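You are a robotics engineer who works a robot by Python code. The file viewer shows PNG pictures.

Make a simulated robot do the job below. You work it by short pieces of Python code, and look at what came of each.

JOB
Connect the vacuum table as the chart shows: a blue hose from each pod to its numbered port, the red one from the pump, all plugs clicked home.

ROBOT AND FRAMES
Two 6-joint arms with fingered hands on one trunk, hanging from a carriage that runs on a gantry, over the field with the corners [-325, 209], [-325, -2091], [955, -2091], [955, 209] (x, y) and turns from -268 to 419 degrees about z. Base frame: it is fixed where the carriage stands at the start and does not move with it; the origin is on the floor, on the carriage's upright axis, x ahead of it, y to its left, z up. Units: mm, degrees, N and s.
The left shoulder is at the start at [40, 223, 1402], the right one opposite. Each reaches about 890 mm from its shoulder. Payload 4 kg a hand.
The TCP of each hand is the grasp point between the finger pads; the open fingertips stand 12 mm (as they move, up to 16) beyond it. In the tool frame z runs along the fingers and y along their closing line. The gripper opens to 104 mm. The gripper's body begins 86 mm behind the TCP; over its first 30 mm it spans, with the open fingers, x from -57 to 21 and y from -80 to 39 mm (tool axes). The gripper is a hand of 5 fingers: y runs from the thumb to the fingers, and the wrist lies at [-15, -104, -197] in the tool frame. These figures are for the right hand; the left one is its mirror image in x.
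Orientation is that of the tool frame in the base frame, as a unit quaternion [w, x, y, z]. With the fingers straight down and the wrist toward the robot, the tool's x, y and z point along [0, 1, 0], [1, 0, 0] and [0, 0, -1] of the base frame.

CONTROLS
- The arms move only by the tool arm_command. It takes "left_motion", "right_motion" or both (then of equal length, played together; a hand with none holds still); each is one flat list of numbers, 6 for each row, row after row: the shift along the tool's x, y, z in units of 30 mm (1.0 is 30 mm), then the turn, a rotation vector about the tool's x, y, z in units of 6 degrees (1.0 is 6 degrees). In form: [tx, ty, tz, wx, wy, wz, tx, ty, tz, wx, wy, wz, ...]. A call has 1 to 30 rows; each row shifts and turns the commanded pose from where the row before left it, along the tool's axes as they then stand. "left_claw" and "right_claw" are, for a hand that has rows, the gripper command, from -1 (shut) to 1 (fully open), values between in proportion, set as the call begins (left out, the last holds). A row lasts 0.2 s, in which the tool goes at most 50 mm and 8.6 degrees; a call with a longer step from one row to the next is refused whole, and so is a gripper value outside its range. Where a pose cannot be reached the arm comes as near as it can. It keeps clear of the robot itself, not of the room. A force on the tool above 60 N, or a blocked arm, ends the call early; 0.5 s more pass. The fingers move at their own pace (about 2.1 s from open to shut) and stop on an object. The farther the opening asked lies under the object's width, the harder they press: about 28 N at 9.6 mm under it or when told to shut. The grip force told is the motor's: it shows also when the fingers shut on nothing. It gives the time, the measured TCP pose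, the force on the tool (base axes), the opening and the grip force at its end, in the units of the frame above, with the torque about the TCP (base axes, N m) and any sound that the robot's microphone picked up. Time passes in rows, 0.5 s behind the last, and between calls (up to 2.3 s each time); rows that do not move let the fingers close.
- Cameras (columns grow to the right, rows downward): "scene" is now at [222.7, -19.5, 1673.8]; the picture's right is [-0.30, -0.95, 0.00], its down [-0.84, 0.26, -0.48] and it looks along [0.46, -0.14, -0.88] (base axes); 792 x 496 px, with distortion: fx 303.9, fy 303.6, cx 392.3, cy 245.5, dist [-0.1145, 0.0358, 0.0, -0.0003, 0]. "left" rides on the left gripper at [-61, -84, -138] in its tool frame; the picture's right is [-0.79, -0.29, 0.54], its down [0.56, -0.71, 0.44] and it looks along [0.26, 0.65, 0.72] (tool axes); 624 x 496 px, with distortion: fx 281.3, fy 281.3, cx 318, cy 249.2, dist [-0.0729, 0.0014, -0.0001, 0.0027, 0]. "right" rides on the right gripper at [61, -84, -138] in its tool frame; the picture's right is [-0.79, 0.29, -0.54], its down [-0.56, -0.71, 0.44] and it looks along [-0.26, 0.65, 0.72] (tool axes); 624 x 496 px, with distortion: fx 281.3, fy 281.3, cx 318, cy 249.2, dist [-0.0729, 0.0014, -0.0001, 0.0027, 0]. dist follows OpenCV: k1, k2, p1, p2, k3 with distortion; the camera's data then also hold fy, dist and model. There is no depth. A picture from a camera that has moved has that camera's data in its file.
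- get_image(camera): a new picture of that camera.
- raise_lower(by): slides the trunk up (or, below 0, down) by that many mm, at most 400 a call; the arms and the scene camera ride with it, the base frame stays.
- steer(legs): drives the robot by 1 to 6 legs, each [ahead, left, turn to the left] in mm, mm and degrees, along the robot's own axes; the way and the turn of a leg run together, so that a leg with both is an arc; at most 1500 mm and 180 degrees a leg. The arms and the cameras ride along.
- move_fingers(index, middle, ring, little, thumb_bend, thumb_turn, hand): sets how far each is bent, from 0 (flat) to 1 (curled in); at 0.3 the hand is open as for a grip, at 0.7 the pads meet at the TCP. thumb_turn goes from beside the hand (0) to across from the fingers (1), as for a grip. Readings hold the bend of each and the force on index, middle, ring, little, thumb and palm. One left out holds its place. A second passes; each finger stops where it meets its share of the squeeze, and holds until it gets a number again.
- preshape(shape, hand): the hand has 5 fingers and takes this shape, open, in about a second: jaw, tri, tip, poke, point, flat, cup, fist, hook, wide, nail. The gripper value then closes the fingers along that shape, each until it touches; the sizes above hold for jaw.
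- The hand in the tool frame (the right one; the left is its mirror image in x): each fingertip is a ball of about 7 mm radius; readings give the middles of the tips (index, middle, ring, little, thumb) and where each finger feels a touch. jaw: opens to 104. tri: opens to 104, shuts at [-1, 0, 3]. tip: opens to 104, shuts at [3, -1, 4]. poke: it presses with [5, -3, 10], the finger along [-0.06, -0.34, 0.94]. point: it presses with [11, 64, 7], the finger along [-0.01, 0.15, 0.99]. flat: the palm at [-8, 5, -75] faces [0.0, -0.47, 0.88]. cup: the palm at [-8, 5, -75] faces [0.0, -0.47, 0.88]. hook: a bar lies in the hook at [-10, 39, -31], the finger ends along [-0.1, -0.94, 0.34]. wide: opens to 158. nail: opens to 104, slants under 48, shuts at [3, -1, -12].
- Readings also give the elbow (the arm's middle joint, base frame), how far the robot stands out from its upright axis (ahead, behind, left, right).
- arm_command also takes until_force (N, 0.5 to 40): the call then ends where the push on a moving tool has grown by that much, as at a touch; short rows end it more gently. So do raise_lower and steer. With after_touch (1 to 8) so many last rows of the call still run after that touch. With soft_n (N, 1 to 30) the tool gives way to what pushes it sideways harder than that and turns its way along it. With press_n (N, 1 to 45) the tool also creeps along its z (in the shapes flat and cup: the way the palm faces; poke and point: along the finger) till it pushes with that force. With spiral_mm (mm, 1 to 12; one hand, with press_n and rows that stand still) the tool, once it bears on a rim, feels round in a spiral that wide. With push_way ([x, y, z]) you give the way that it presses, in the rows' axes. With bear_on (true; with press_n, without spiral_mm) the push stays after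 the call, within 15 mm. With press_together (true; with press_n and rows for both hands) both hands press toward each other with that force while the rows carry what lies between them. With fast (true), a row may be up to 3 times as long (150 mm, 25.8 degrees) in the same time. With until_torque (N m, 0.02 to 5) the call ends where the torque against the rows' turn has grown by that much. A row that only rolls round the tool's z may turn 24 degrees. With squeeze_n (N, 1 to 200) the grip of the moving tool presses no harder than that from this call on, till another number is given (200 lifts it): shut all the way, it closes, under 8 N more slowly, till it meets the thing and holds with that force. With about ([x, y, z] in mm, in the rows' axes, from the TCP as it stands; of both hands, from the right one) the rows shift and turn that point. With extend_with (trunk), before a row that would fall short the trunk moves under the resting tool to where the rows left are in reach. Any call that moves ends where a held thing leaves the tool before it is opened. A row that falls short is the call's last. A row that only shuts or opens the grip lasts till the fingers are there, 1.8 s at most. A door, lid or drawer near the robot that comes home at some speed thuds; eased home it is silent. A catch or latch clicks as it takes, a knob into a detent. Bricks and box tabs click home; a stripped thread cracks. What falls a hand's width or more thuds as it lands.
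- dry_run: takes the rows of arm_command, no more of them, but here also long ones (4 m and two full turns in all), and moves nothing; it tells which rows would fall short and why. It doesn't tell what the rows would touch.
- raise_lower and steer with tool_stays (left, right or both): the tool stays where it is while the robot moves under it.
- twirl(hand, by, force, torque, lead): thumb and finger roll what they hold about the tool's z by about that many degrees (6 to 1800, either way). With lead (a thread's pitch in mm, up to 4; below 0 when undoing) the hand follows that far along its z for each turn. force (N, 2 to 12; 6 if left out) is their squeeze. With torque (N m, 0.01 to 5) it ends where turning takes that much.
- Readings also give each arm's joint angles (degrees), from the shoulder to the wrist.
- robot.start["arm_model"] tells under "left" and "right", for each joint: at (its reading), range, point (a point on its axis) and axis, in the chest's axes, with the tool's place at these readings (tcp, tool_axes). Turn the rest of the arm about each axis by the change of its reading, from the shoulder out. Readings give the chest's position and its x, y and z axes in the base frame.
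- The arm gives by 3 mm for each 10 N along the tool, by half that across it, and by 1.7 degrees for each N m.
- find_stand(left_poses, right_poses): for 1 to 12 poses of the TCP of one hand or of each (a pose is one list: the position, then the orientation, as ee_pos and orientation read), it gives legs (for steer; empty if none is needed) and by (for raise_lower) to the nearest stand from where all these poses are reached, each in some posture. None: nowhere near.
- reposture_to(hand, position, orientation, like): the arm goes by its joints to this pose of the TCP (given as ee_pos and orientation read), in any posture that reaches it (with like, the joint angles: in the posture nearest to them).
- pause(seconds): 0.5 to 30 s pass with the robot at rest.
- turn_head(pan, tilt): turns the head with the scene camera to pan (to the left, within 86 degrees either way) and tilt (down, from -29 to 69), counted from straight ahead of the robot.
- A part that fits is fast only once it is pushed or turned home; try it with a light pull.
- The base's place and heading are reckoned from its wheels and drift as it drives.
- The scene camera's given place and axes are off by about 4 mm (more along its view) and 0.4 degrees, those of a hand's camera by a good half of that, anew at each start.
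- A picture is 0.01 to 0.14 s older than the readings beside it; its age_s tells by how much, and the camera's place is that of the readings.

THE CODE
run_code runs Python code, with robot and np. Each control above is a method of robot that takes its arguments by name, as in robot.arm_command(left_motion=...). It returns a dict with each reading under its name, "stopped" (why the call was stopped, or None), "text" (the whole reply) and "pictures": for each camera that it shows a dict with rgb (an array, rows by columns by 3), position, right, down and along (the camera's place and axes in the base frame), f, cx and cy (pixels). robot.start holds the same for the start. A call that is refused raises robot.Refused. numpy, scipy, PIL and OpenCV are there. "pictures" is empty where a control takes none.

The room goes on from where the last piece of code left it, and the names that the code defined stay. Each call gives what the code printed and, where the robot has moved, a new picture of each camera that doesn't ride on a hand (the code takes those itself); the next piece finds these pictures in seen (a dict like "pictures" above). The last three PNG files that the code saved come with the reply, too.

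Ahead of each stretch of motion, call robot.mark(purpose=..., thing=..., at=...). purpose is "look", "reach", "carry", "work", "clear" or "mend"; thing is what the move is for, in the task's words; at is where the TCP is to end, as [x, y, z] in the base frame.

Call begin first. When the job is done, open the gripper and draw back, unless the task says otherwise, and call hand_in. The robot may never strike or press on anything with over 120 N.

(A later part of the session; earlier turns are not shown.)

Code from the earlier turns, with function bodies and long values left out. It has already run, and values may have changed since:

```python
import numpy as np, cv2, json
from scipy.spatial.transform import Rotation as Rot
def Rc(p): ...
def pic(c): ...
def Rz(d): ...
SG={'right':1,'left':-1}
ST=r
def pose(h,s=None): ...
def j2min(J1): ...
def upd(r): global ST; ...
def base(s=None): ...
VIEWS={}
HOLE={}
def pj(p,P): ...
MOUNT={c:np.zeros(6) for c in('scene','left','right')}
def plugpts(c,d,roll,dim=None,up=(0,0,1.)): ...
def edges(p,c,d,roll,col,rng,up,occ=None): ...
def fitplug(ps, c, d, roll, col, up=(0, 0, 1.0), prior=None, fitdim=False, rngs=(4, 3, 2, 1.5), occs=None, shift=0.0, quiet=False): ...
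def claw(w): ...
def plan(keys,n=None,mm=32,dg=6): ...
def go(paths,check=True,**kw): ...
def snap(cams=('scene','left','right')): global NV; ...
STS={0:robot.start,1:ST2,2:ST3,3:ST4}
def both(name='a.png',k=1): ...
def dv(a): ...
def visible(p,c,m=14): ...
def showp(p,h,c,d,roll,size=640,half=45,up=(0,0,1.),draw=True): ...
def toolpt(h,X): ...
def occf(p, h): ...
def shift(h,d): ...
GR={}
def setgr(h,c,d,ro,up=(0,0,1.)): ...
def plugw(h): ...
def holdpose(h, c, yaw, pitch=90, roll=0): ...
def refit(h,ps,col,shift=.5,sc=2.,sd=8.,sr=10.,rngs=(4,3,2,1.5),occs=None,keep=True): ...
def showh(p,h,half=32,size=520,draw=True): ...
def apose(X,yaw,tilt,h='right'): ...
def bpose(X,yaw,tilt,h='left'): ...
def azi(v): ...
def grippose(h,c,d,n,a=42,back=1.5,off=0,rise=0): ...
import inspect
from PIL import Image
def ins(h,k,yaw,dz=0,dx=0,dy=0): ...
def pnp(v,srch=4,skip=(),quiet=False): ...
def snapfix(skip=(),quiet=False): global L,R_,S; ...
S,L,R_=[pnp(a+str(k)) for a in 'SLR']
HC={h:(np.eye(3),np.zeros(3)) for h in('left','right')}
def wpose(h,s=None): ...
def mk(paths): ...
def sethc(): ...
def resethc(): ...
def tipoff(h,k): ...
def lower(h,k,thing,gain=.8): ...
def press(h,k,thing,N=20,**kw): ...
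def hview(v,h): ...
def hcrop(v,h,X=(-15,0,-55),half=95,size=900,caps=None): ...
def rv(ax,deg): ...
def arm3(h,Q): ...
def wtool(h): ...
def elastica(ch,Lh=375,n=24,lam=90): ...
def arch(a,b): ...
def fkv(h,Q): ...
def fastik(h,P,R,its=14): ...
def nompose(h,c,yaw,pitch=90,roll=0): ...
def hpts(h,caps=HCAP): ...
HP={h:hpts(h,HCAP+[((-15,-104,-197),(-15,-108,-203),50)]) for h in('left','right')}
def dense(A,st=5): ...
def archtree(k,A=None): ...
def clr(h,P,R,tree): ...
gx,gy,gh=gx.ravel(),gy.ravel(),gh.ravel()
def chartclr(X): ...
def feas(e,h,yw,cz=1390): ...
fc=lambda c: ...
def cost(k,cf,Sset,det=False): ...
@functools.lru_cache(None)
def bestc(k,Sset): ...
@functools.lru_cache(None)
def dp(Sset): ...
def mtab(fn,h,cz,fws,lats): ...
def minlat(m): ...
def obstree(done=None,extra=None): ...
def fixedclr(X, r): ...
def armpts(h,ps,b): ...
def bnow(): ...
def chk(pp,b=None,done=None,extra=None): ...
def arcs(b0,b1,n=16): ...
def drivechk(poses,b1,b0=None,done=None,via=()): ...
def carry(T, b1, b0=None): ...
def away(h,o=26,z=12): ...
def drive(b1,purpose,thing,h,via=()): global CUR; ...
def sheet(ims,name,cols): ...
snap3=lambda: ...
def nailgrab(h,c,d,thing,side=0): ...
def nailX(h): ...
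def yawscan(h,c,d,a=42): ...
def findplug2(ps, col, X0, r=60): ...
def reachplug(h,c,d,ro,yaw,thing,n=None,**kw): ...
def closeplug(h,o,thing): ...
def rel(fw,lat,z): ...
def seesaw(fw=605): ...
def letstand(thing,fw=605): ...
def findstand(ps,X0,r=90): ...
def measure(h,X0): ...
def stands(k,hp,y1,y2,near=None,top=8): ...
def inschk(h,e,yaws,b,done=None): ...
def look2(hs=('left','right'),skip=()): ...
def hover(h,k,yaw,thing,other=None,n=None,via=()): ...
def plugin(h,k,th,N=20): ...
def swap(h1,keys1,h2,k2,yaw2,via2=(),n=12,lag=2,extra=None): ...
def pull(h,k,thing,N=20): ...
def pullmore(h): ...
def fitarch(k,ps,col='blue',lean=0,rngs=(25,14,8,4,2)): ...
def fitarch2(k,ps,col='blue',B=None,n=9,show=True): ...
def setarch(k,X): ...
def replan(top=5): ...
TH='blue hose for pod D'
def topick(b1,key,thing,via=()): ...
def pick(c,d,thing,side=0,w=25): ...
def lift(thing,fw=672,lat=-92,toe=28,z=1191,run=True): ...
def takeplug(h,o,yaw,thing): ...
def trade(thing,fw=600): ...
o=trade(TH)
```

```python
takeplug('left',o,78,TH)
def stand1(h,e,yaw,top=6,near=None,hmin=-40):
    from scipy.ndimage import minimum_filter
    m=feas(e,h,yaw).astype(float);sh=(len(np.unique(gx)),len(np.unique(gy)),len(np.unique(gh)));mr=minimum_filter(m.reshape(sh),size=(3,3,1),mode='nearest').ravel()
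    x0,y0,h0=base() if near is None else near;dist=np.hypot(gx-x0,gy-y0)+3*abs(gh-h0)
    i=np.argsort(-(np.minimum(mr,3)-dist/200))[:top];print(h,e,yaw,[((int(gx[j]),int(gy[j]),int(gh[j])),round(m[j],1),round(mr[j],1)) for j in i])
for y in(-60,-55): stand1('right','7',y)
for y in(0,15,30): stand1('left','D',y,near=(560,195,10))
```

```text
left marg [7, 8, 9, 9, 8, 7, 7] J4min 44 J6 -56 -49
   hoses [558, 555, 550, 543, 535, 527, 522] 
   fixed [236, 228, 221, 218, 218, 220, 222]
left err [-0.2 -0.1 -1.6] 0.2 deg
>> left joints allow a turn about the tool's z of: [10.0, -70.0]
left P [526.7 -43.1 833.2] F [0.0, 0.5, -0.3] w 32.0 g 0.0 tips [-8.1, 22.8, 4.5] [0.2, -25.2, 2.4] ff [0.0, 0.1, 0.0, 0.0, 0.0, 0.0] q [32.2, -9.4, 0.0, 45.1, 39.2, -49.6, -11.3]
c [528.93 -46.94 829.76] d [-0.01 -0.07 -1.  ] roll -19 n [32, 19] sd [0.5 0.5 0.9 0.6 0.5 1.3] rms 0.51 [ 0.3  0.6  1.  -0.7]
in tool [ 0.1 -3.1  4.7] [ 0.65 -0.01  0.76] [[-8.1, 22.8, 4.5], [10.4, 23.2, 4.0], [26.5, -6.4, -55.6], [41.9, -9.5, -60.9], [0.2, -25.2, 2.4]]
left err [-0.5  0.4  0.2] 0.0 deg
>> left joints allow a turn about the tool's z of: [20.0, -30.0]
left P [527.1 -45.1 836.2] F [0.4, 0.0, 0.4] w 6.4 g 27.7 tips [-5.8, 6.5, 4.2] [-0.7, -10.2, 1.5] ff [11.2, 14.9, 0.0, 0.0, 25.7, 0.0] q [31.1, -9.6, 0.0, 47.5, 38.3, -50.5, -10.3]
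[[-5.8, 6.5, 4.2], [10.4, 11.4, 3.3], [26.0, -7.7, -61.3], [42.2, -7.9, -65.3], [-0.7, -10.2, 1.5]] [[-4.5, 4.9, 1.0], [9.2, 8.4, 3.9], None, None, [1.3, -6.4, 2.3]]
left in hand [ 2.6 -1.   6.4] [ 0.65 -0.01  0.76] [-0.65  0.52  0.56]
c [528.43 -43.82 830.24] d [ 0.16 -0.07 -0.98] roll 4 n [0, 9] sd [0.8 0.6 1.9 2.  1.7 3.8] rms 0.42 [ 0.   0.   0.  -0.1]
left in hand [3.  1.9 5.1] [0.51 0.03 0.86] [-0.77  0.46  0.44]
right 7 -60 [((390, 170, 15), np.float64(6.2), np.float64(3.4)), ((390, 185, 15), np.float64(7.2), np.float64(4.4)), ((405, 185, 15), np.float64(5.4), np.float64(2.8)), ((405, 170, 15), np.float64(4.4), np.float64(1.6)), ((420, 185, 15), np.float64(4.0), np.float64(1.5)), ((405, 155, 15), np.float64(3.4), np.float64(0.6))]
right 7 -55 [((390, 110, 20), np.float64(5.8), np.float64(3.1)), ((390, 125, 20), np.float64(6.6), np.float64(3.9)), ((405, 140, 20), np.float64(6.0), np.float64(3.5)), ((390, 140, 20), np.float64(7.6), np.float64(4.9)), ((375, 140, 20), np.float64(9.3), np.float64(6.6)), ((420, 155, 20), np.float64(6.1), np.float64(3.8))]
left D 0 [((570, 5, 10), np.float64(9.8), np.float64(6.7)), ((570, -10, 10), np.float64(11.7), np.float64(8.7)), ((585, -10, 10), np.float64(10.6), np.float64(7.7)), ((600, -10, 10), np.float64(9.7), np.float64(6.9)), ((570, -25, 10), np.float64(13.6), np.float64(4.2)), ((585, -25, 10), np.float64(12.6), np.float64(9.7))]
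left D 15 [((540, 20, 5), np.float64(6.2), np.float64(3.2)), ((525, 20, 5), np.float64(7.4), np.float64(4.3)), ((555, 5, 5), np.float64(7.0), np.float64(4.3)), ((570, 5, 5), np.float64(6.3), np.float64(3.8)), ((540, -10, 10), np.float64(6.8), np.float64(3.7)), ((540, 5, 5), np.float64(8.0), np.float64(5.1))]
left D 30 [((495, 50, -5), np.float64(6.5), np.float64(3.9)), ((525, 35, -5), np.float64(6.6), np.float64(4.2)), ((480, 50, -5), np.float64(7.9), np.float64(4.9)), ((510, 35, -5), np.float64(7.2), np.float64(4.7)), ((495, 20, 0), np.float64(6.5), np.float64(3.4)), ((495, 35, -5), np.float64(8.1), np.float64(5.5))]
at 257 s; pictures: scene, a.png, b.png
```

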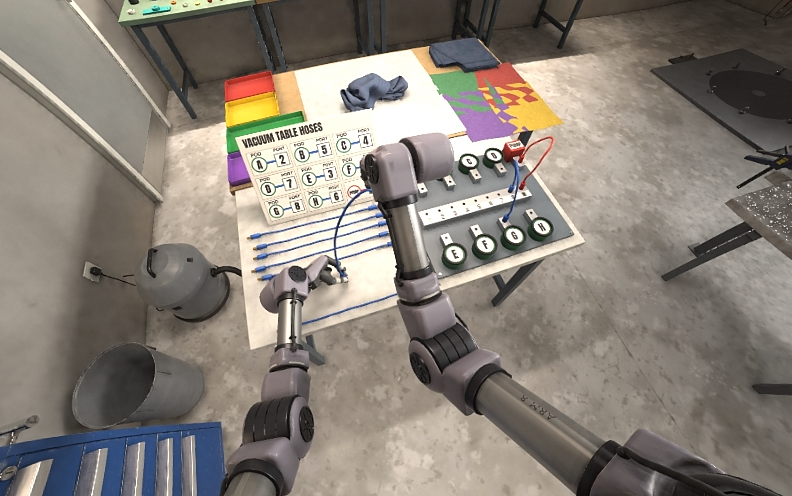

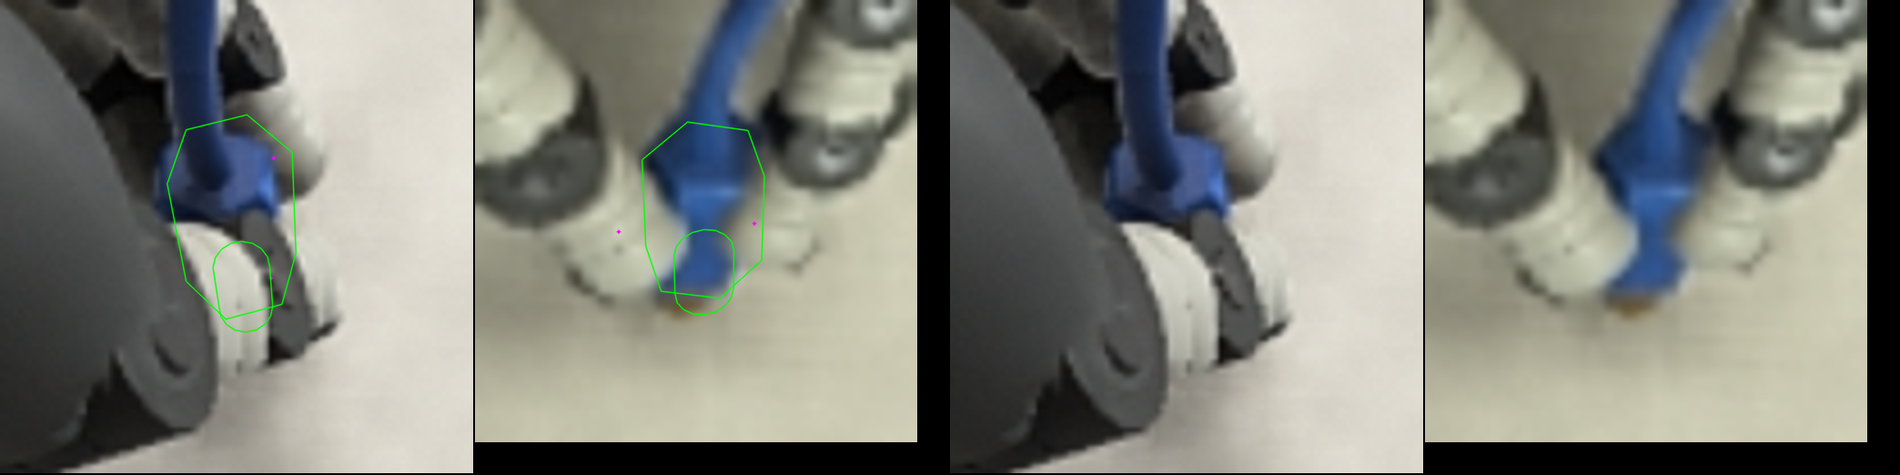

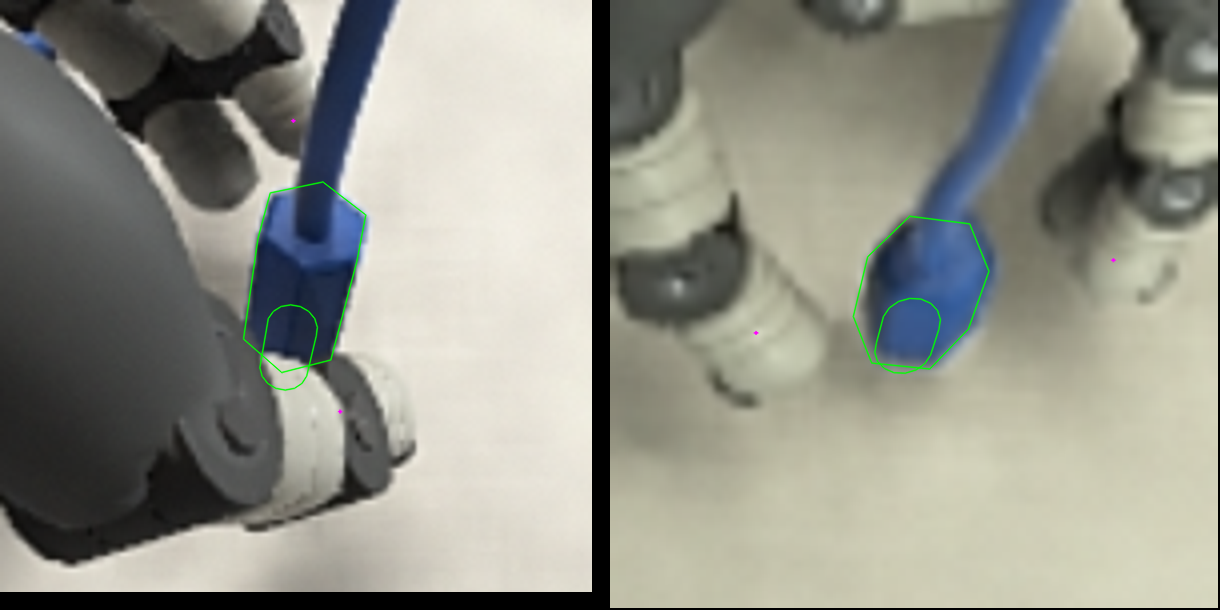

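```python
CM={}
for h in('left','right'):
    a=[];rs=[];ks_=[]
    for k in STS:
        v=h[0].upper()+str(k)
        if v in VIEWS and k>20:
            p=VIEWS[v][0];P,R=pose(h,STS[k]);a.append(R.T@(np.array(p['position'])-P));rs.append(R.T@Rc(p));ks_.append(k)
    a=np.array(a);Rm=Rot.from_matrix(rs).mean();CM[h]=(np.median(a,0),Rm.as_matrix())
    print(h,CM[h][0],a.std(0),np.degrees((Rm.inv()*Rot.from_matrix(rs)).as_rotvec()).std(0))
    print({k:(x-CM[h][0]).round(1).tolist() for k,x in list(zip(ks_,a))[-14:]})
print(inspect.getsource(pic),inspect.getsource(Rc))
```

```text
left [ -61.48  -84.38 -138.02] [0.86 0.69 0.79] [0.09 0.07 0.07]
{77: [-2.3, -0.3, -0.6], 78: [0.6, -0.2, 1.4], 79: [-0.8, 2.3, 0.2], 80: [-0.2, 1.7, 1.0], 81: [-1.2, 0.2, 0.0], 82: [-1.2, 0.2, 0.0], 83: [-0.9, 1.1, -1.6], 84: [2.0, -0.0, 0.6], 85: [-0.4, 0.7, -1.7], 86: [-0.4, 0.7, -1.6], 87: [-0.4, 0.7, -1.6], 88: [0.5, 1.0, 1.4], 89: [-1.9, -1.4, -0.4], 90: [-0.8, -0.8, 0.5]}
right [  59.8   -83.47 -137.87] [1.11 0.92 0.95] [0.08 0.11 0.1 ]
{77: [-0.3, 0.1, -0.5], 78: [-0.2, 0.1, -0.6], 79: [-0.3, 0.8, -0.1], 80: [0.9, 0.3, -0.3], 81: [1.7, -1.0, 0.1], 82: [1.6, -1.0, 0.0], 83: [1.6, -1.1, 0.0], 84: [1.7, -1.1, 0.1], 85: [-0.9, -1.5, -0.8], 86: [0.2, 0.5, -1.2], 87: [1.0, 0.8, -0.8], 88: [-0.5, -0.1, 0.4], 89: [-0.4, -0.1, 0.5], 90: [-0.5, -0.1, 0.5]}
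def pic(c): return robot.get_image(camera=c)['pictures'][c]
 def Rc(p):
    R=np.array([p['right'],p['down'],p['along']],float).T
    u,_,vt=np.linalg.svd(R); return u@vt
at 257 s; pictures: none, as the robot has not moved
```

```python
def sethc():
    for h,p in(('left',L),('right',R_)):
        HC[h]=(np.eye(3),np.zeros(3));P0,R0=wpose(h);m=MOUNT[h];cp,cR=CM[h]
        Rh=p['R']@(cR@Rot.from_rotvec(np.radians(m[3:])).as_matrix()).T;Ph=p['position']-Rh@(cp+cR@m[:3])
        A=Rh@R0.T;HC[h]=(A,Ph-A@P0)
def snap3():
    globals().update(zip(('S','L','R_'),snap()));sethc()
def reachplug(h,c,d,ro,yaw,thing,n=None,**kw):
    nn=dv(yaw);ks=[grippose(h,c,d,nn,a=40,back=2.5,off=24,rise=6),grippose(h,c,d,nn,a=40,back=2.5)];pp=plan({h:ks})
    if len(pp[h])<7: pp=plan({h:ks},n=7)
    chk(pp);robot.mark(purpose='reach',thing=thing,at=pp[h][-1][0].round(0).tolist())
    r=go(pp,**{h+'_claw':claw(32)},**kw)
    if not r: return None
    snap3();own,oth=(R_,L) if h=='right' else (L,R_)
    c2,d2,ro2=fitplug([own],c,d,ro,'blue',up=(1,0,0),prior=lambda a,b,r:np.r_[(a-c)/2,(b-d)/np.radians(2),(r-ro)/5],occs=[occf(own,h)])
    print('in tool',toolpt(h,c2).round(1),wpose(h)[1].T@d2,ST[h+'_fingertips'])
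    sheet([showp(own,h,c2,d2,ro2,up=(1,0,0)),showp(oth,h,c2,d2,ro2,up=(1,0,0))],'a.png',2);return c2,d2,ro2
snap3()
def refitm(h,ps,col='blue',As=(20,28,36,44),**kw):
    best=None;g=dict(GR[h]);P,R=wpose(h)
    for a in As:
        for r0 in(0,30):
            d0=R@np.array([-SG[h]*np.sin(np.radians(a)),-.05,np.cos(np.radians(a))]);c0=P+R@g['c'];u0=R[:,1]
            cc,dd,ro=fitplug(ps,c0,d0,r0,col,up=u0,prior=lambda x,b,r:np.r_[(x-c0)/3,(b-d0)/np.radians(12)],quiet=True,shift=kw.get('shift',1.),occs=kw.get('occs'));sc=0
            for i,p in enumerate(ps):
                b,pn=plugpts(cc,dd,ro,None,u0);uv=pj(p,np.vstack([b,pn]));E=edges(p,cc,dd,ro,col,1.5,u0,None if kw.get('occs') is None else kw['occs'][i])
                if E: e=np.array([((uv[e[1]+12*e[0]]*(1-e[3])+uv[e[2]+12*e[0]]*e[3]-e[5])@e[4]) for e in E]);sc+=np.exp(-(e/.6)**2).sum()
            print(a,r0,(R.T@(cc-P)).round(1),(R.T@dd).round(2),round(ro),round(sc,1))
            if best is None or sc>best[0]: best=(sc,cc,dd,ro,u0)
    setgr(h,*best[1:])
GR['left']['c']=np.array([4,0,6.])
refitm('left',[L,R_,S],occs=[occf(L,'left'),None,None])
sheet([showh(L,'left'),showh(R_,'left'),showh(L,'left',draw=False),showh(R_,'left',draw=False)],'a.png',4)
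```

```text
20 0 [4.6 1.3 4.3] [ 0.37 -0.13  0.92] 22 10.4
20 30 [4.2 1.1 4.7] [ 0.46 -0.07  0.88] 27 9.6
28 0 [4.4 1.3 5. ] [ 0.51 -0.05  0.86] 31 8.4
28 30 [4.3 1.1 4.7] [ 0.45 -0.09  0.89] 26 10.3
36 0 [4.2 1.1 4.7] [ 0.46 -0.08  0.88] 24 8.2
36 30 [4.5 0.9 4.4] [ 0.51 -0.08  0.86] 82 7.9
44 0 [ 2.7 -1.1  6.8] [ 0.43 -0.12  0.9 ] -19 5.5
44 30 [5.2 2.6 4.1] [0.51 0.01 0.86] 79 7.2
left in hand [4.6 1.3 4.3] [ 0.37 -0.13  0.92] [-0.3   0.92  0.25]
at 257 s; pictures: a.png
```

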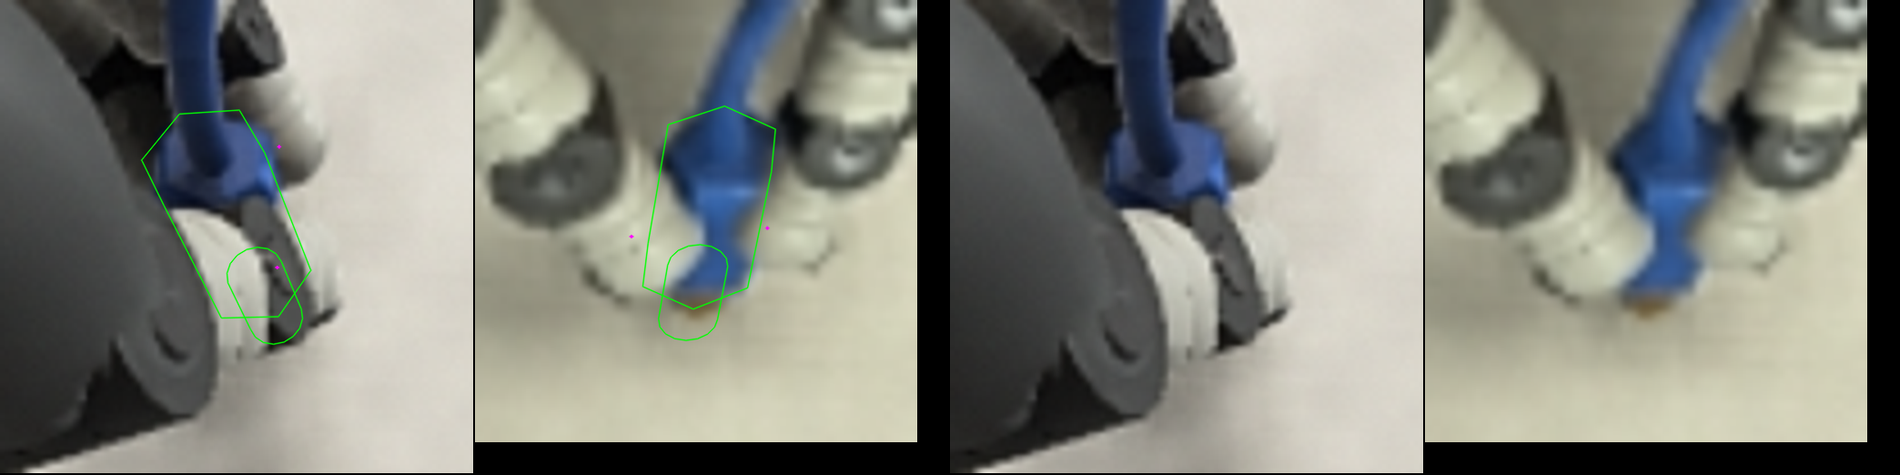

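```python
GR['left']['c']=np.array([4.2,1,5.]);d_=np.array([.45,-.09,.89]);GR['left']['d']=d_/np.linalg.norm(d_)
def fastik(h,P,R,its=14,Q0=None):
    Q=np.tile([25.,-8,80,35,-55,0],(len(P),1)) if Q0 is None else Q0.copy()
    for it in range(its):
        p,r,Ps,As=fkv(h,Q);e=np.c_[P-p,Rot.from_matrix(R@r.transpose(0,2,1)).as_rotvec()*200]
        Jm=np.concatenate([np.cross(As,p[:,None]-Ps),As*200],2).transpose(0,2,1)
        dq=np.degrees(np.linalg.solve(Jm.transpose(0,2,1)@Jm+(400 if it<4 else 10)*np.eye(6),Jm.transpose(0,2,1)@e[...,None])[...,0])
        dq*=np.minimum(1,25/np.abs(dq).max(1,keepdims=True).clip(1e-9));Q+=dq;Q[:,2]=np.clip(Q[:,2],17,144)
    p,r,Ps,As=fkv(h,Q);e=np.c_[P-p,Rot.from_matrix(R@r.transpose(0,2,1)).as_rotvec()*200]
    return Q[:,1]-j2min(Q[:,0]),Q,np.linalg.norm(e,axis=1),Ps,As
fws=np.arange(400,721,40);lats=np.arange(160,461,20);g=np.stack(np.meshgrid(fws,lats,indexing='ij'),-1).reshape(-1,2);Q=None
print(fws)
for ry in range(-30,-151,-10):
    P0,R0=holdpose('right',(0,0,0),ry);P=P0+np.c_[g[:,0],-g[:,1],np.full(len(g),865-1390)]
    mg,Q,e,Ps,_=fastik('right',P,np.tile(R0,(len(g),1,1)),14,Q)
    ok=((mg>=2)&(e<1)&(Q[:,2]>30)&(abs(Q[:,4])<108)&(abs(Q[:,4])>15)&(abs(Q[:,3])<155)&(abs(Q[:,5])<160)).reshape(len(fws),-1);Qr=Q.reshape(len(fws),-1,6)
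    print(ry,[(int(lats[o].min()),)+tuple(Qr[i,o.argmax(),3:].astype(int).tolist()) if o.any() else None for i,o in enumerate(ok)][1::2])
```

```text
[400 440 480 520 560 600 640 680 720]
-30 [(200, 0, -35, 33), (200, 0, -36, 36), (180, -4, -34, 39), (160, -9, -26, 46)]
-40 [(240, -12, -32, 52), (220, -16, -34, 54), (200, -21, -31, 59), (160, -35, -24, 75)]
-50 [(260, -29, -32, 72), (240, -32, -34, 73), (240, -34, -32, 78), (180, -52, -28, 97)]
-60 [(280, -42, -35, 90), (260, -45, -37, 91), (260, -46, -36, 95), (200, -62, -34, 113)]
-70 [(300, -51, -41, 103), (280, -53, -43, 104), (260, -58, -43, 110), (200, -71, -42, 127)]
-80 [(320, -57, -48, 113), (300, -59, -50, 114), (280, -62, -50, 120), (220, -73, -49, 137)]
-90 [(340, -59, -57, 121), (320, -61, -58, 123), (300, -64, -57, 129), (460, 142, 48, -67)]
-100 [(360, -60, -65, 127), (340, -62, -66, 130), (300, -67, -65, 139), None]
-110 [(360, -62, -73, 134), (340, -64, -74, 138), (280, -68, -74, 150), None]
-120 [(360, -63, -82, 141), (360, -61, -81, 145), None, None]
-130 [(380, -59, -90, 147), (340, -60, -89, 155), None, None]
-140 [(360, -58, -98, 156), (440, -50, -89, 159), None, None]
-150 [None, None, None, None]
at 257 s; pictures: none, as the robot has not moved
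```

```python
def armpts(h,ps,b):
    C=np.array([b[0],b[1],b[3]]);A=Rz(b[2]);P=np.array([A.T@(p[0]-C) for p in ps]);R=np.array([A.T@p[1] for p in ps])
    # reach large toe-outs by stages, so that the wrist keeps its posture
    ry=np.array([azi(r[:,1]) for r in R])*SG[h];ex=np.clip(ry+30,None,0);Q=None
    if ex.min()<-5:
        for t in(1,.75,.5,.25):
            mg,Q,e,Ps,As=fastik(h,P,np.array([Rz(-SG[h]*x*t)@r for x,r in zip(ex,R)]),10,Q)
    mg,Q,e,Ps,As=fastik(h,P,R,18,Q);X0,r0=HP[h];o=[]
    for i in range(len(ps)):
        w=Ps[i,3]+As[i,3]*209;t=np.linspace(0,1,9)[:,None]
        X=np.vstack([P[i]+X0@R[i].T,Ps[i,2]+(Ps[i,3]-Ps[i,2])*t[::2],Ps[i,3]+(w-Ps[i,3])*t,w+(Ps[i,4]-w)*t[::4],Ps[i,1]+(Ps[i,2]-Ps[i,1])*t[::2]])
        o.append((X,np.r_[r0,[58]*5,np.linspace(45,32,9),[40]*3,[55]*5]))
    return o,np.where(e<1,mg,-99),Q
b1=(580,10,11,1390);b2=(435,-50,36,1390)
inschk('left','D',range(-5,26,5),b1);inschk('right','7',range(-70,-44,5),b2)
TLd=holdpose('left',(1140,185,935),8);TRd=holdpose('right',(975,-10,935),14,72)
chk({'left':[TLd,ins('left','D',8,dz=26)],'right':[TRd]*2},b1)
TL,TR=carry(TLd,b1),carry(TRd,b1);print(TL[0],TR[0])
drivechk({'left':TL,'right':TR},b1)
TLrest=nompose('left',(1110,270,1040),8,65)
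chk({'left':[TLrest]},b1);drivechk({'left':TLrest},b2,b1)
for b in arcs(b1,b2,4): chk({'right':[TRd]},b)
```

```text
left D [(-5, 'm4', 'J4 57', 'h37', 'f14'), (0, 'm2', 'J4 59', 'h39', 'f13'), (5, 'm0', 'J4 61', 'h42', 'f12'), (10, 'm-2', 'J4 63', 'h45', 'f10'), (15, 'm-4', 'J4 63', 'h46', 'f9'), (20, 'm-6', 'J4 63', 'h47', 'f8'), (25, 'm-7', 'J4 63', 'h42', 'f7')]
right 7 [(-70, 'm4', 'J4 24', 'h19', 'f83'), (-65, 'm3', 'J4 32', 'h18', 'f84'), (-60, 'm3', 'J4 38', 'h18', 'f79'), (-55, 'm2', 'J4 43', 'h17', 'f74'), (-50, 'm2', 'J4 47', 'h16', 'f69'), (-45, 'm3', 'J4 50', 'h13', 'f65')]
left marg [-6, -1] J4min 69 J6 -62 -49
   hoses [75, 51] 
   fixed [79, 26]
right marg [-22, -22] J4min 125 J6 -68 -68
   hoses [53, 53] 
   fixed [82, 82]
   hands [79, 104]
[479.5  -62.83 941.24] [ 633.07 -264.41  941.17]
drive x max 579 y max 10
left drive hoses [576, 542, 508, 472, 434, 396, 355, 312, 266, 221, 176, 135, 99, 75] 
   fixed [294, 249, 208, 171, 135, 104, 77, 57, 71, 76, 74, 75, 74, 79]
right drive hoses [432, 408, 383, 356, 329, 302, 273, 244, 215, 185, 156, 122, 87, 53] 
   fixed [228, 205, 182, 161, 142, 122, 101, 86, 79, 77, 78, 83, 82, 82]
left marg [-1] J4min 106 J6 -85 -85
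   hoses [171] 
   fixed [112]
drive x max 580 y max 10
left drive hoses [171, 187, 204, 222, 241, 261, 281, 302, 323, 344, 365, 386, 407, 428] 
   fixed [112, 109, 98, 90, 85, 82, 80, 79, 78, 77, 78, 65, 46, 31]
right marg [-22] J4min 125 J6 -68 -68
   hoses [53] 
   fixed [82]
right marg [-9] J4min 122 J6 -66 -66
   hoses [53] 
   fixed [82]
right marg [4] J4min 119 J6 -64 -64
   hoses [53] 
   fixed [82]
right marg [16] J4min 116 J6 -61 -61
   hoses [53] 
   fixed [82]
at 257 s; pictures: none, as the robot has not moved
```

```python
b1=(590,-50,15,1390)
def relb(b,fw,lat,z): return np.array([b[0],b[1],z])+dv(b[2])*fw+dv(b[2]-90)*lat
def camuv(h,T,X):
    cp,cR=CM[h];R=T[1]@cR;q=R.T@(np.array(X)-(T[0]+T[1]@cp));r2=(q[0]**2+q[1]**2)/q[2]**2;f=1-.0729*r2
    return (int(318+281*f*q[0]/q[2]),int(249+281*f*q[1]/q[2]),'dist',int(np.linalg.norm(q))) if q[2]>0 else None
inschk('left','D',range(-5,21,5),b1)
TLd=holdpose('left',(1160,195,930),5);TRd=holdpose('right',relb(b1,625,110,1085),15+20,68)
chk({'left':[TLd,ins('left','D',5,dz=26)],'right':[TRd]*2},b1);print(camuv('right',TRd,HOLE['D']+[0,0,30]),camuv('right',TRd,(1160,195,930)),TRd[0])
TL,TR=carry(TLd,b1),carry(TRd,b1)
pp=plan({'left':[shift('left',[-8,2,30]),TL],'right':[TR]},n=8);chk(pp)
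drivechk({'left':TL,'right':TR},b1)
for b in arcs(b1,b2,3): chk({'right':[TRd]},b)
TLrest=nompose('left',(1110,260,1060),5,65)
chk({'left':[TLrest]},b1);drivechk({'left':TLrest},b2,b1)
```

```text
left D [(-5, 'm8', 'J4 51', 'h37', 'f14'), (0, 'm6', 'J4 55', 'h39', 'f13'), (5, 'm4', 'J4 58', 'h42', 'f12'), (10, 'm2', 'J4 60', 'h45', 'f10'), (15, 'm0', 'J4 61', 'h46', 'f9'), (20, 'm-1', 'J4 62', 'h47', 'f8')]
left marg [3, 5] J4min 65 J6 -63 -53
   hoses [82, 49] 
   fixed [70, 26]
right marg [5, 5] J4min 93 J6 -89 -89
   hoses [98, 98] 
   fixed [215, 215]
   hands [201, 196]
(149, 281, 'dist', 422) (127, 253, 'dist', 375) [1220.87    6.09 1091.1 ]
left marg [6, 5, 4, 3, 3, 3, 3, 3] J4min 50 J6 -63 -52
   hoses [523, 527, 534, 545, 559, 574, 588, 597] 
   fixed [227, 230, 235, 242, 250, 256, 260, 262]
right marg [1, 1, 2, 3, 3, 4, 4, 5] J4min 90 J6 -89 -89
   hoses [405, 402, 398, 394, 390, 387, 384, 383] 
   fixed [316, 312, 307, 302, 296, 292, 288, 286]
   hands [170, 174, 176, 177, 182, 189, 196, 201]
drive x max 590 y max -50
left drive hoses [597, 560, 523, 485, 446, 405, 361, 315, 268, 222, 177, 138, 105, 82] 
   fixed [262, 219, 179, 140, 106, 76, 52, 37, 59, 63, 69, 69, 69, 70]
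right drive hoses [383, 346, 308, 269, 229, 191, 154, 122, 97, 66, 54, 64, 95, 98] 
   fixed [286, 271, 260, 253, 250, 252, 258, 251, 241, 232, 224, 219, 217, 216]
right marg [5] J4min 93 J6 -89 -89
   hoses [98] 
   fixed [215]
right marg [26] J4min 87 J6 -83 -83
   hoses [98] 
   fixed [230]
right marg [44] J4min 76 J6 -75 -75
   hoses [98] 
   fixed [232]
left marg [6] J4min 104 J6 -90 -90
   hoses [167] 
   fixed [122]
drive x max 590 y max -42
left drive hoses [167, 184, 202, 221, 241, 262, 283, 305, 326, 349, 371, 394, 416, 439] 
   fixed [122, 118, 107, 95, 86, 80, 75, 70, 66, 63, 60, 58, 56, 55]
at 257 s; pictures: none, as the robot has not moved
```

```python
via=[(530,-375,50)];drivechk({'left':TL,'right':TR},b1,via=via)
robot.mark(purpose='carry',thing=TH,at=TL[0].round(0).tolist())
r=go(pp)
def look2(hs=('left','right'),skip=(),multi=False):
    resethc();snapfix(skip=skip);sethc();ims=[]
    for h in hs:
        own,oth=(R_,L) if h=='right' else (L,R_)
        c,d,u=plugw(h);vis=visible(oth,c,12);ps=[own,oth] if vis else [own];oc=[occf(own,h),occf(oth,'left' if h=='right' else 'right')][:1+vis]
        if multi: refitm(h,ps,occs=oc,shift=.3)
        else: refit(h,ps,'blue',occs=oc,shift=.3,**({} if vis else dict(sc=1.,sd=1.5,sr=4)))
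        ims+=[showh(own,h,size=480),showh(own,h,size=480,draw=False)]+([showh(oth,h,size=480),showh(oth,h,size=480,draw=False)] if vis else [showh(S,h,size=480),showh(S,h,size=480,draw=False)])
    sheet(ims,'a.png',4);both('b.png',1.3)
if r:
    drive(b1,'carry',TH,'left',via);look2(['left'],multi=True)
```

```text
drive x max 590 y max -50
left drive hoses [597, 572, 546, 520, 494, 468, 441, 413, 386, 358, 330, 301, 271, 240, 240, 224, 208, 192, 176, 160, 145, 132, 119, 109, 99, 92, 88, 82] 
   fixed [262, 241, 221, 202, 185, 168, 151, 137, 124, 112, 102, 94, 91, 84, 84, 80, 80, 78, 72, 70, 71, 74, 70, 69, 69, 73, 71, 70]
right drive hoses [383, 358, 332, 307, 281, 254, 229, 203, 179, 155, 134, 116, 100, 79, 79, 69, 60, 55, 54, 55, 57, 63, 71, 82, 94, 98, 96, 98] 
   fixed [286, 274, 263, 255, 248, 243, 239, 238, 238, 240, 241, 238, 237, 238, 238, 240, 239, 238, 238, 236, 231, 227, 224, 221, 219, 218, 217, 216]
left err [ 0.4 -2.1  0.5] 0.3 deg
right err [ 1.1 -1.4  0.8] 0.5 deg
>> left joints allow a turn about the tool's z of: [70.0, -10.0]
>> right joints allow a turn about the tool's z of: [10.0, -100.0]
left P [456.1 -33.7 936.7] F [0.0, 0.0, -0.4] w 5.7 g 28.3 tips [-5.8, 6.5, 4.2] [-0.7, -10.2, 1.5] ff [11.2, 16.1, 0.1, 0.1, 25.4, 0.0] q [22.1, -9.3, 0.0, 80.6, 21.4, -63.7, -3.9]
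right P [ 654.1  -25.5 1091.9] F [1.3, 0.4, 0.3] w 6.5 g 28.1 tips [6.2, 8.6, 3.0] [0.2, -14.4, 2.7] ff [10.9, 16.4, 0.1, 0.0, 25.3, 0.0] q [33.6, -11.8, 0.0, 93.9, 12.3, -89.8, -11.7]
[ 595.9  -56.5   14.8 1390.7]
S92 n [-0.03  0.12  0.34  0.02 -0.03 -0.07] {'1': 0.2, '2': 0.0, '3': 0.0, '4': 0.1, '5': 0.1, '6': 0.1, '7': 0.0, 'C': 0.1, 'D': 0.1, 'E': 0.0, 'F': 0.1, 'H': 0.0}
L92 n [ 0.37  1.06 -1.46 -0.15 -0.04 -0.14] {'6': 0.1, '7': 0.1, 'D': 0.1, 'H': 0.2}
R92 n [-0.46 -0.03  0.05  0.06 -0.13 -0.1 ] {'C': 0.1, 'H': 0.1}
20 0 [6.1 1.2 4.4] [ 0.44 -0.09  0.89] -18 14.9
20 30 [5.5 1.  4.2] [ 0.45 -0.09  0.89] 48 12.6
28 0 [5.2 1.6 3.4] [ 0.43 -0.12  0.9 ] -16 13.1
28 30 [5.6 1.1 4.1] [ 0.44 -0.09  0.89] -21 11.7
36 0 [5.6 1.1 4.1] [ 0.44 -0.09  0.89] -21 11.7
36 30 [5.5 1.  4.3] [ 0.45 -0.08  0.89] -8 11.6
44 0 [5.9 3.6 2.3] [0.61 0.16 0.77] -7 9.8
44 30 [5.  2.  3.1] [ 0.41 -0.14  0.9 ] -11 12.5
left in hand [6.1 1.2 4.4] [ 0.45 -0.09  0.89] [ 0.31  0.95 -0.06]
at 264 s; pictures: scene, a.png, b.png
```

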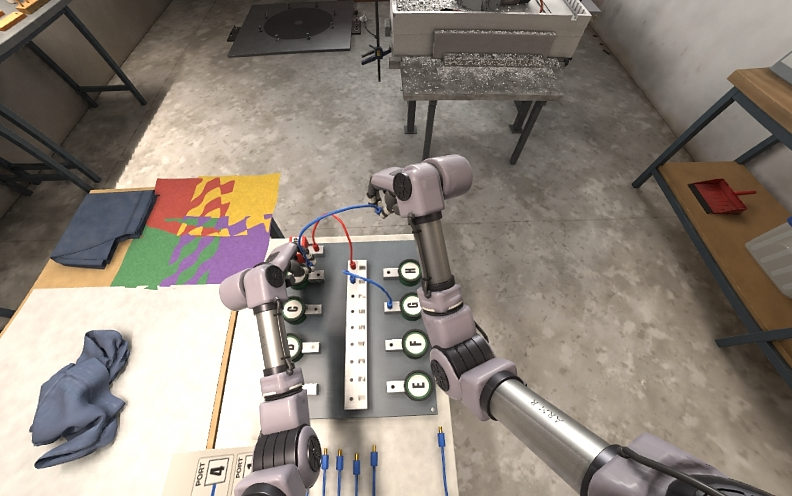

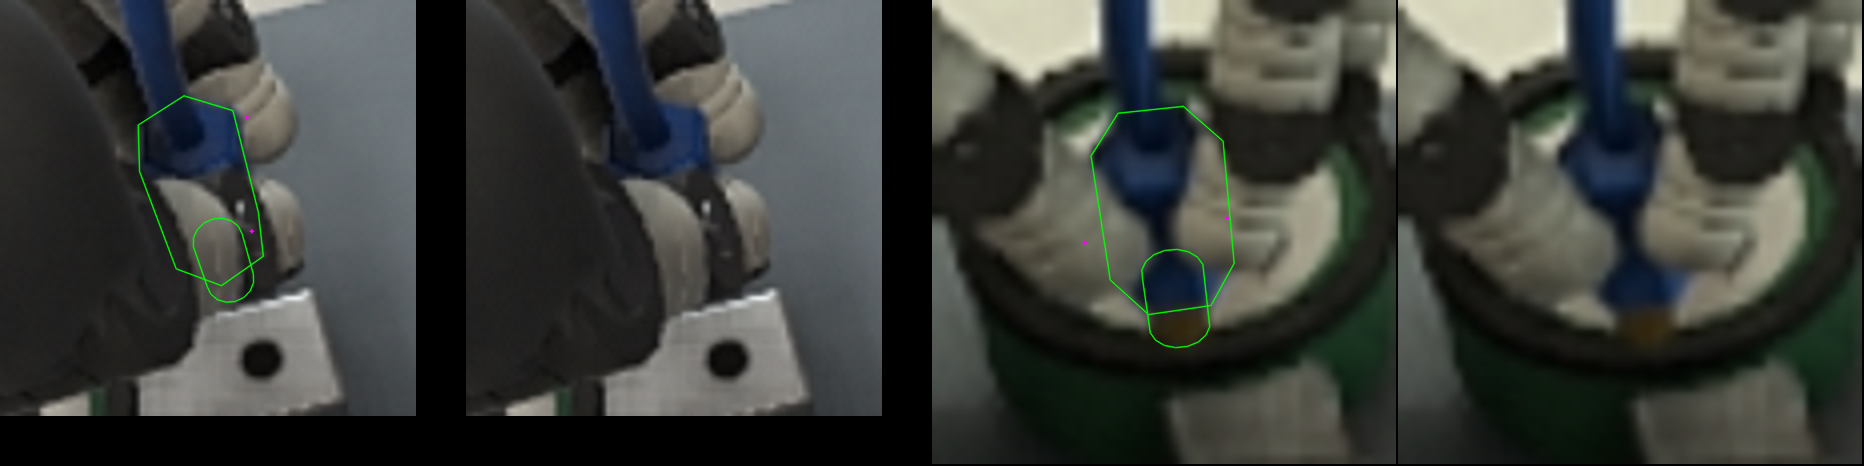

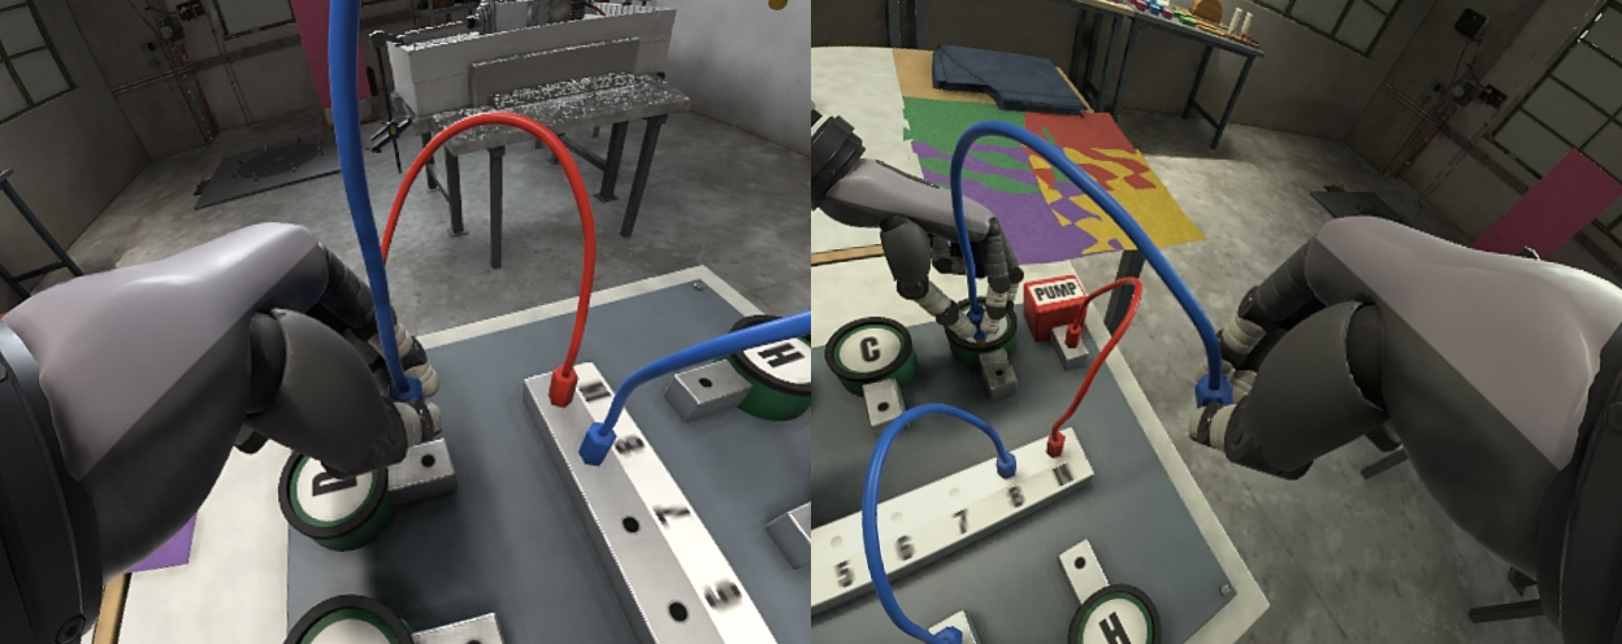

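```python
hover('left','D',5,'blue plug to pod D');
```

```text
left marg [3, 4, 4, 5, 5] J4min 67 J6 -62 -54
   hoses [70, 64, 57, 52, 48] 
   fixed [62, 52, 42, 33, 27]
left err [-0.6 -1.  -0.5] 0.2 deg
>> left joints allow a turn about the tool's z of: [50.0, -20.0]
left P [1178.   183.   886.3] F [1.2, 0.4, -0.8] w 5.9 g 28.4 tips [-6.1, 6.4, 3.0] [-0.7, -10.2, 1.5] ff [10.5, 16.4, 0.0, 0.0, 24.6, 0.0] q [24.9, -8.7, 0.0, 67.6, 24.1, -54.3, -8.4]
S93 n [-0.17  0.15  0.69  0.02 -0.02 -0.06] {'1': 0.2, '2': 0.0, '3': 0.1, '4': 0.1, '5': 0.1, '6': 0.1, '7': 0.1, 'C': 0.8, 'E': 0.1, 'F': 0.1, 'H': 0.1}
L93 n [-0.84  1.33 -1.27 -0.13 -0.13 -0.09] {'7': 0.1, 'H': 0.1}
R93 n [-0.44 -0.05  0.12  0.07 -0.13 -0.11] {'C': 0.1, 'H': 0.1}
c [1180.58  187.25  880.22] d [ 0.01 -0.02 -1.  ] roll 5 n [0, 12] sd [0.5 1.2 1.6 1.5 0.9 6.5] rms 0.64 [ 0.  0.  0. -0.]
left in hand [6.2 1.9 4.3] [ 0.43 -0.08  0.9 ] [ 0.23  0.97 -0.02]
tip (array([ 0.7, -0.9, 12. ]), array([ 0.01, -0.02, -1.  ]))
at 265 s; pictures: scene, a.png, b.png
```

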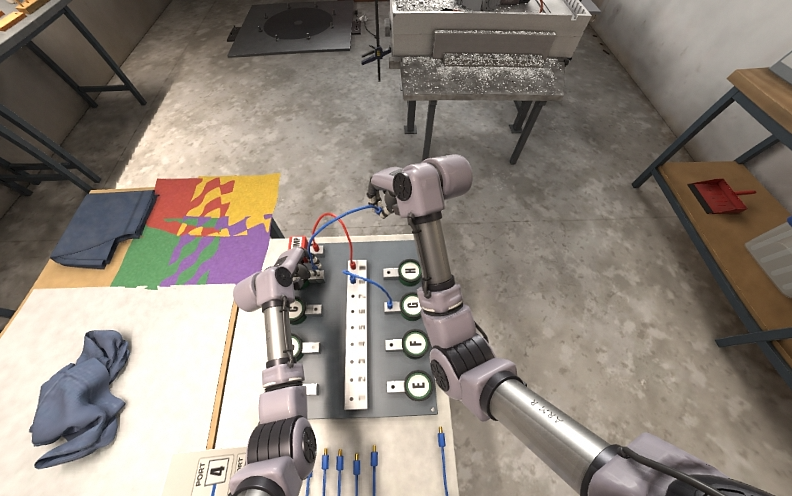

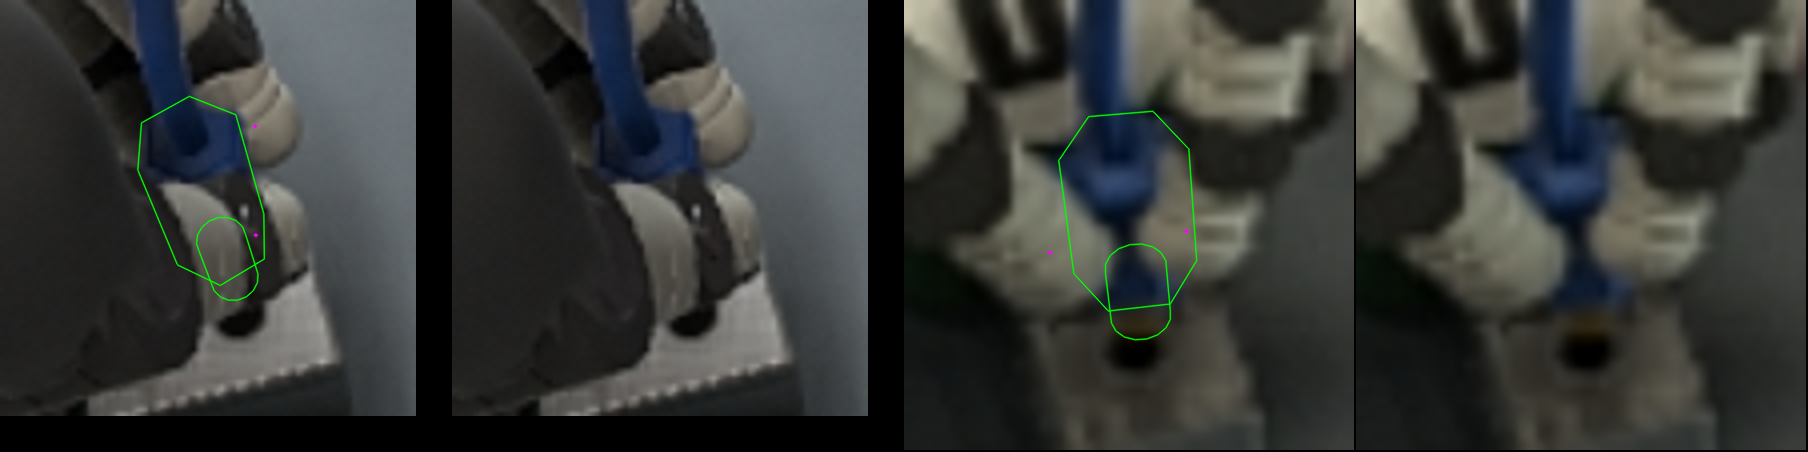

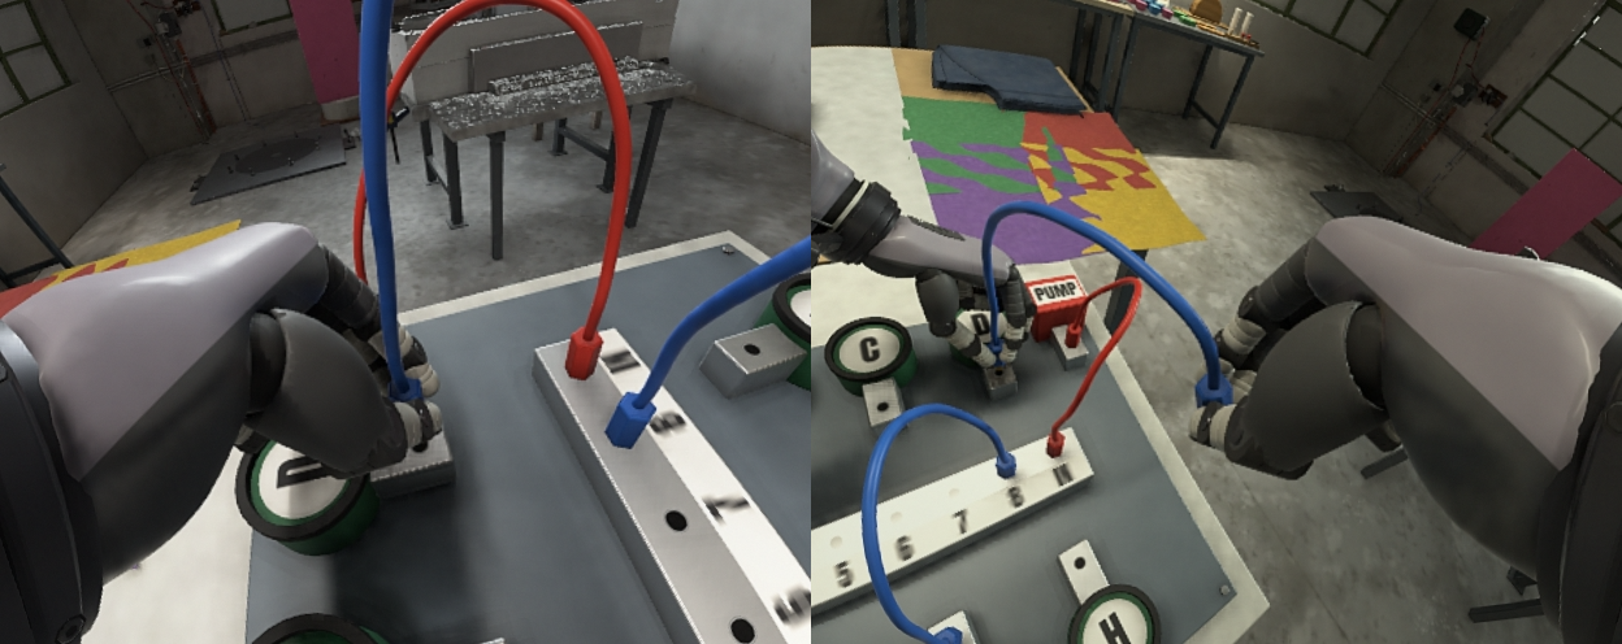

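```python
plugin('left','D','the blue plug in pod D')
```

```text
STOPPED: stopped in row 7 (left hand): the force on the tool changed by as much as was asked; the commanded pose now lies on the row's line, as far along as the tool got
left err [0.6 0.2 5.4] 0.4 deg
>> left joints allow a turn about the tool's z of: [40.0, -20.0]
>> stopped in row 7 (left hand): the force on the tool changed by as much as was asked; the commanded pose now lies on the row's line, as far along as the tool got
left P [1178.7  184.1  864.9] F [0.4, 0.2, -0.7] w 6.3 g 28.4 tips [-6.1, 6.4, 3.0] [-0.3, -9.9, 2.1] ff [11.0, 17.3, 0.0, 0.0, 24.9, 0.0] q [25.6, -8.5, 0.0, 62.9, 24.9, -50.5, -10.6]
tip (array([ 0.9,  0.2, -9.6]), array([ 0.01, -0.  , -1.  ]))
heard snap
left P [1181.4  183.8  858.5] F [-5.6, -1.9, 16.2] w 7.0 g 28.6 tips [-6.1, 6.4, 3.0] [-1.3, -10.4, 2.1] ff [14.0, 14.7, 0.0, 0.1, 31.1, 0.0] q [26.0, -8.2, 0.0, 61.1, 26.1, -48.9, -11.6]
tip (array([  3.7,  -0.2, -16. ]), array([ 0.01, -0.01, -1.  ]))
>> heard: snap
left err [-0.9  0.8 -8. ] 0.5 deg
>> left joints allow a turn about the tool's z of: [40.0, -20.0]
left P [1180.1  184.5  860. ] F [2.1, 0.6, -2.1] w 6.2 g 27.8 tips [-5.4, 6.4, 2.7] [-1.6, -9.1, 1.9] ff [12.4, 17.3, 0.1, 0.0, 25.4, 0.0] q [25.6, -8.4, 0.0, 62.1, 25.2, -49.6, -11.1]
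tip (array([  2.3,   0.7, -14.5]), array([ 0.01, -0.  , -1.  ]))
pull -2.1
at 269 s; pictures: scene, a.png
```

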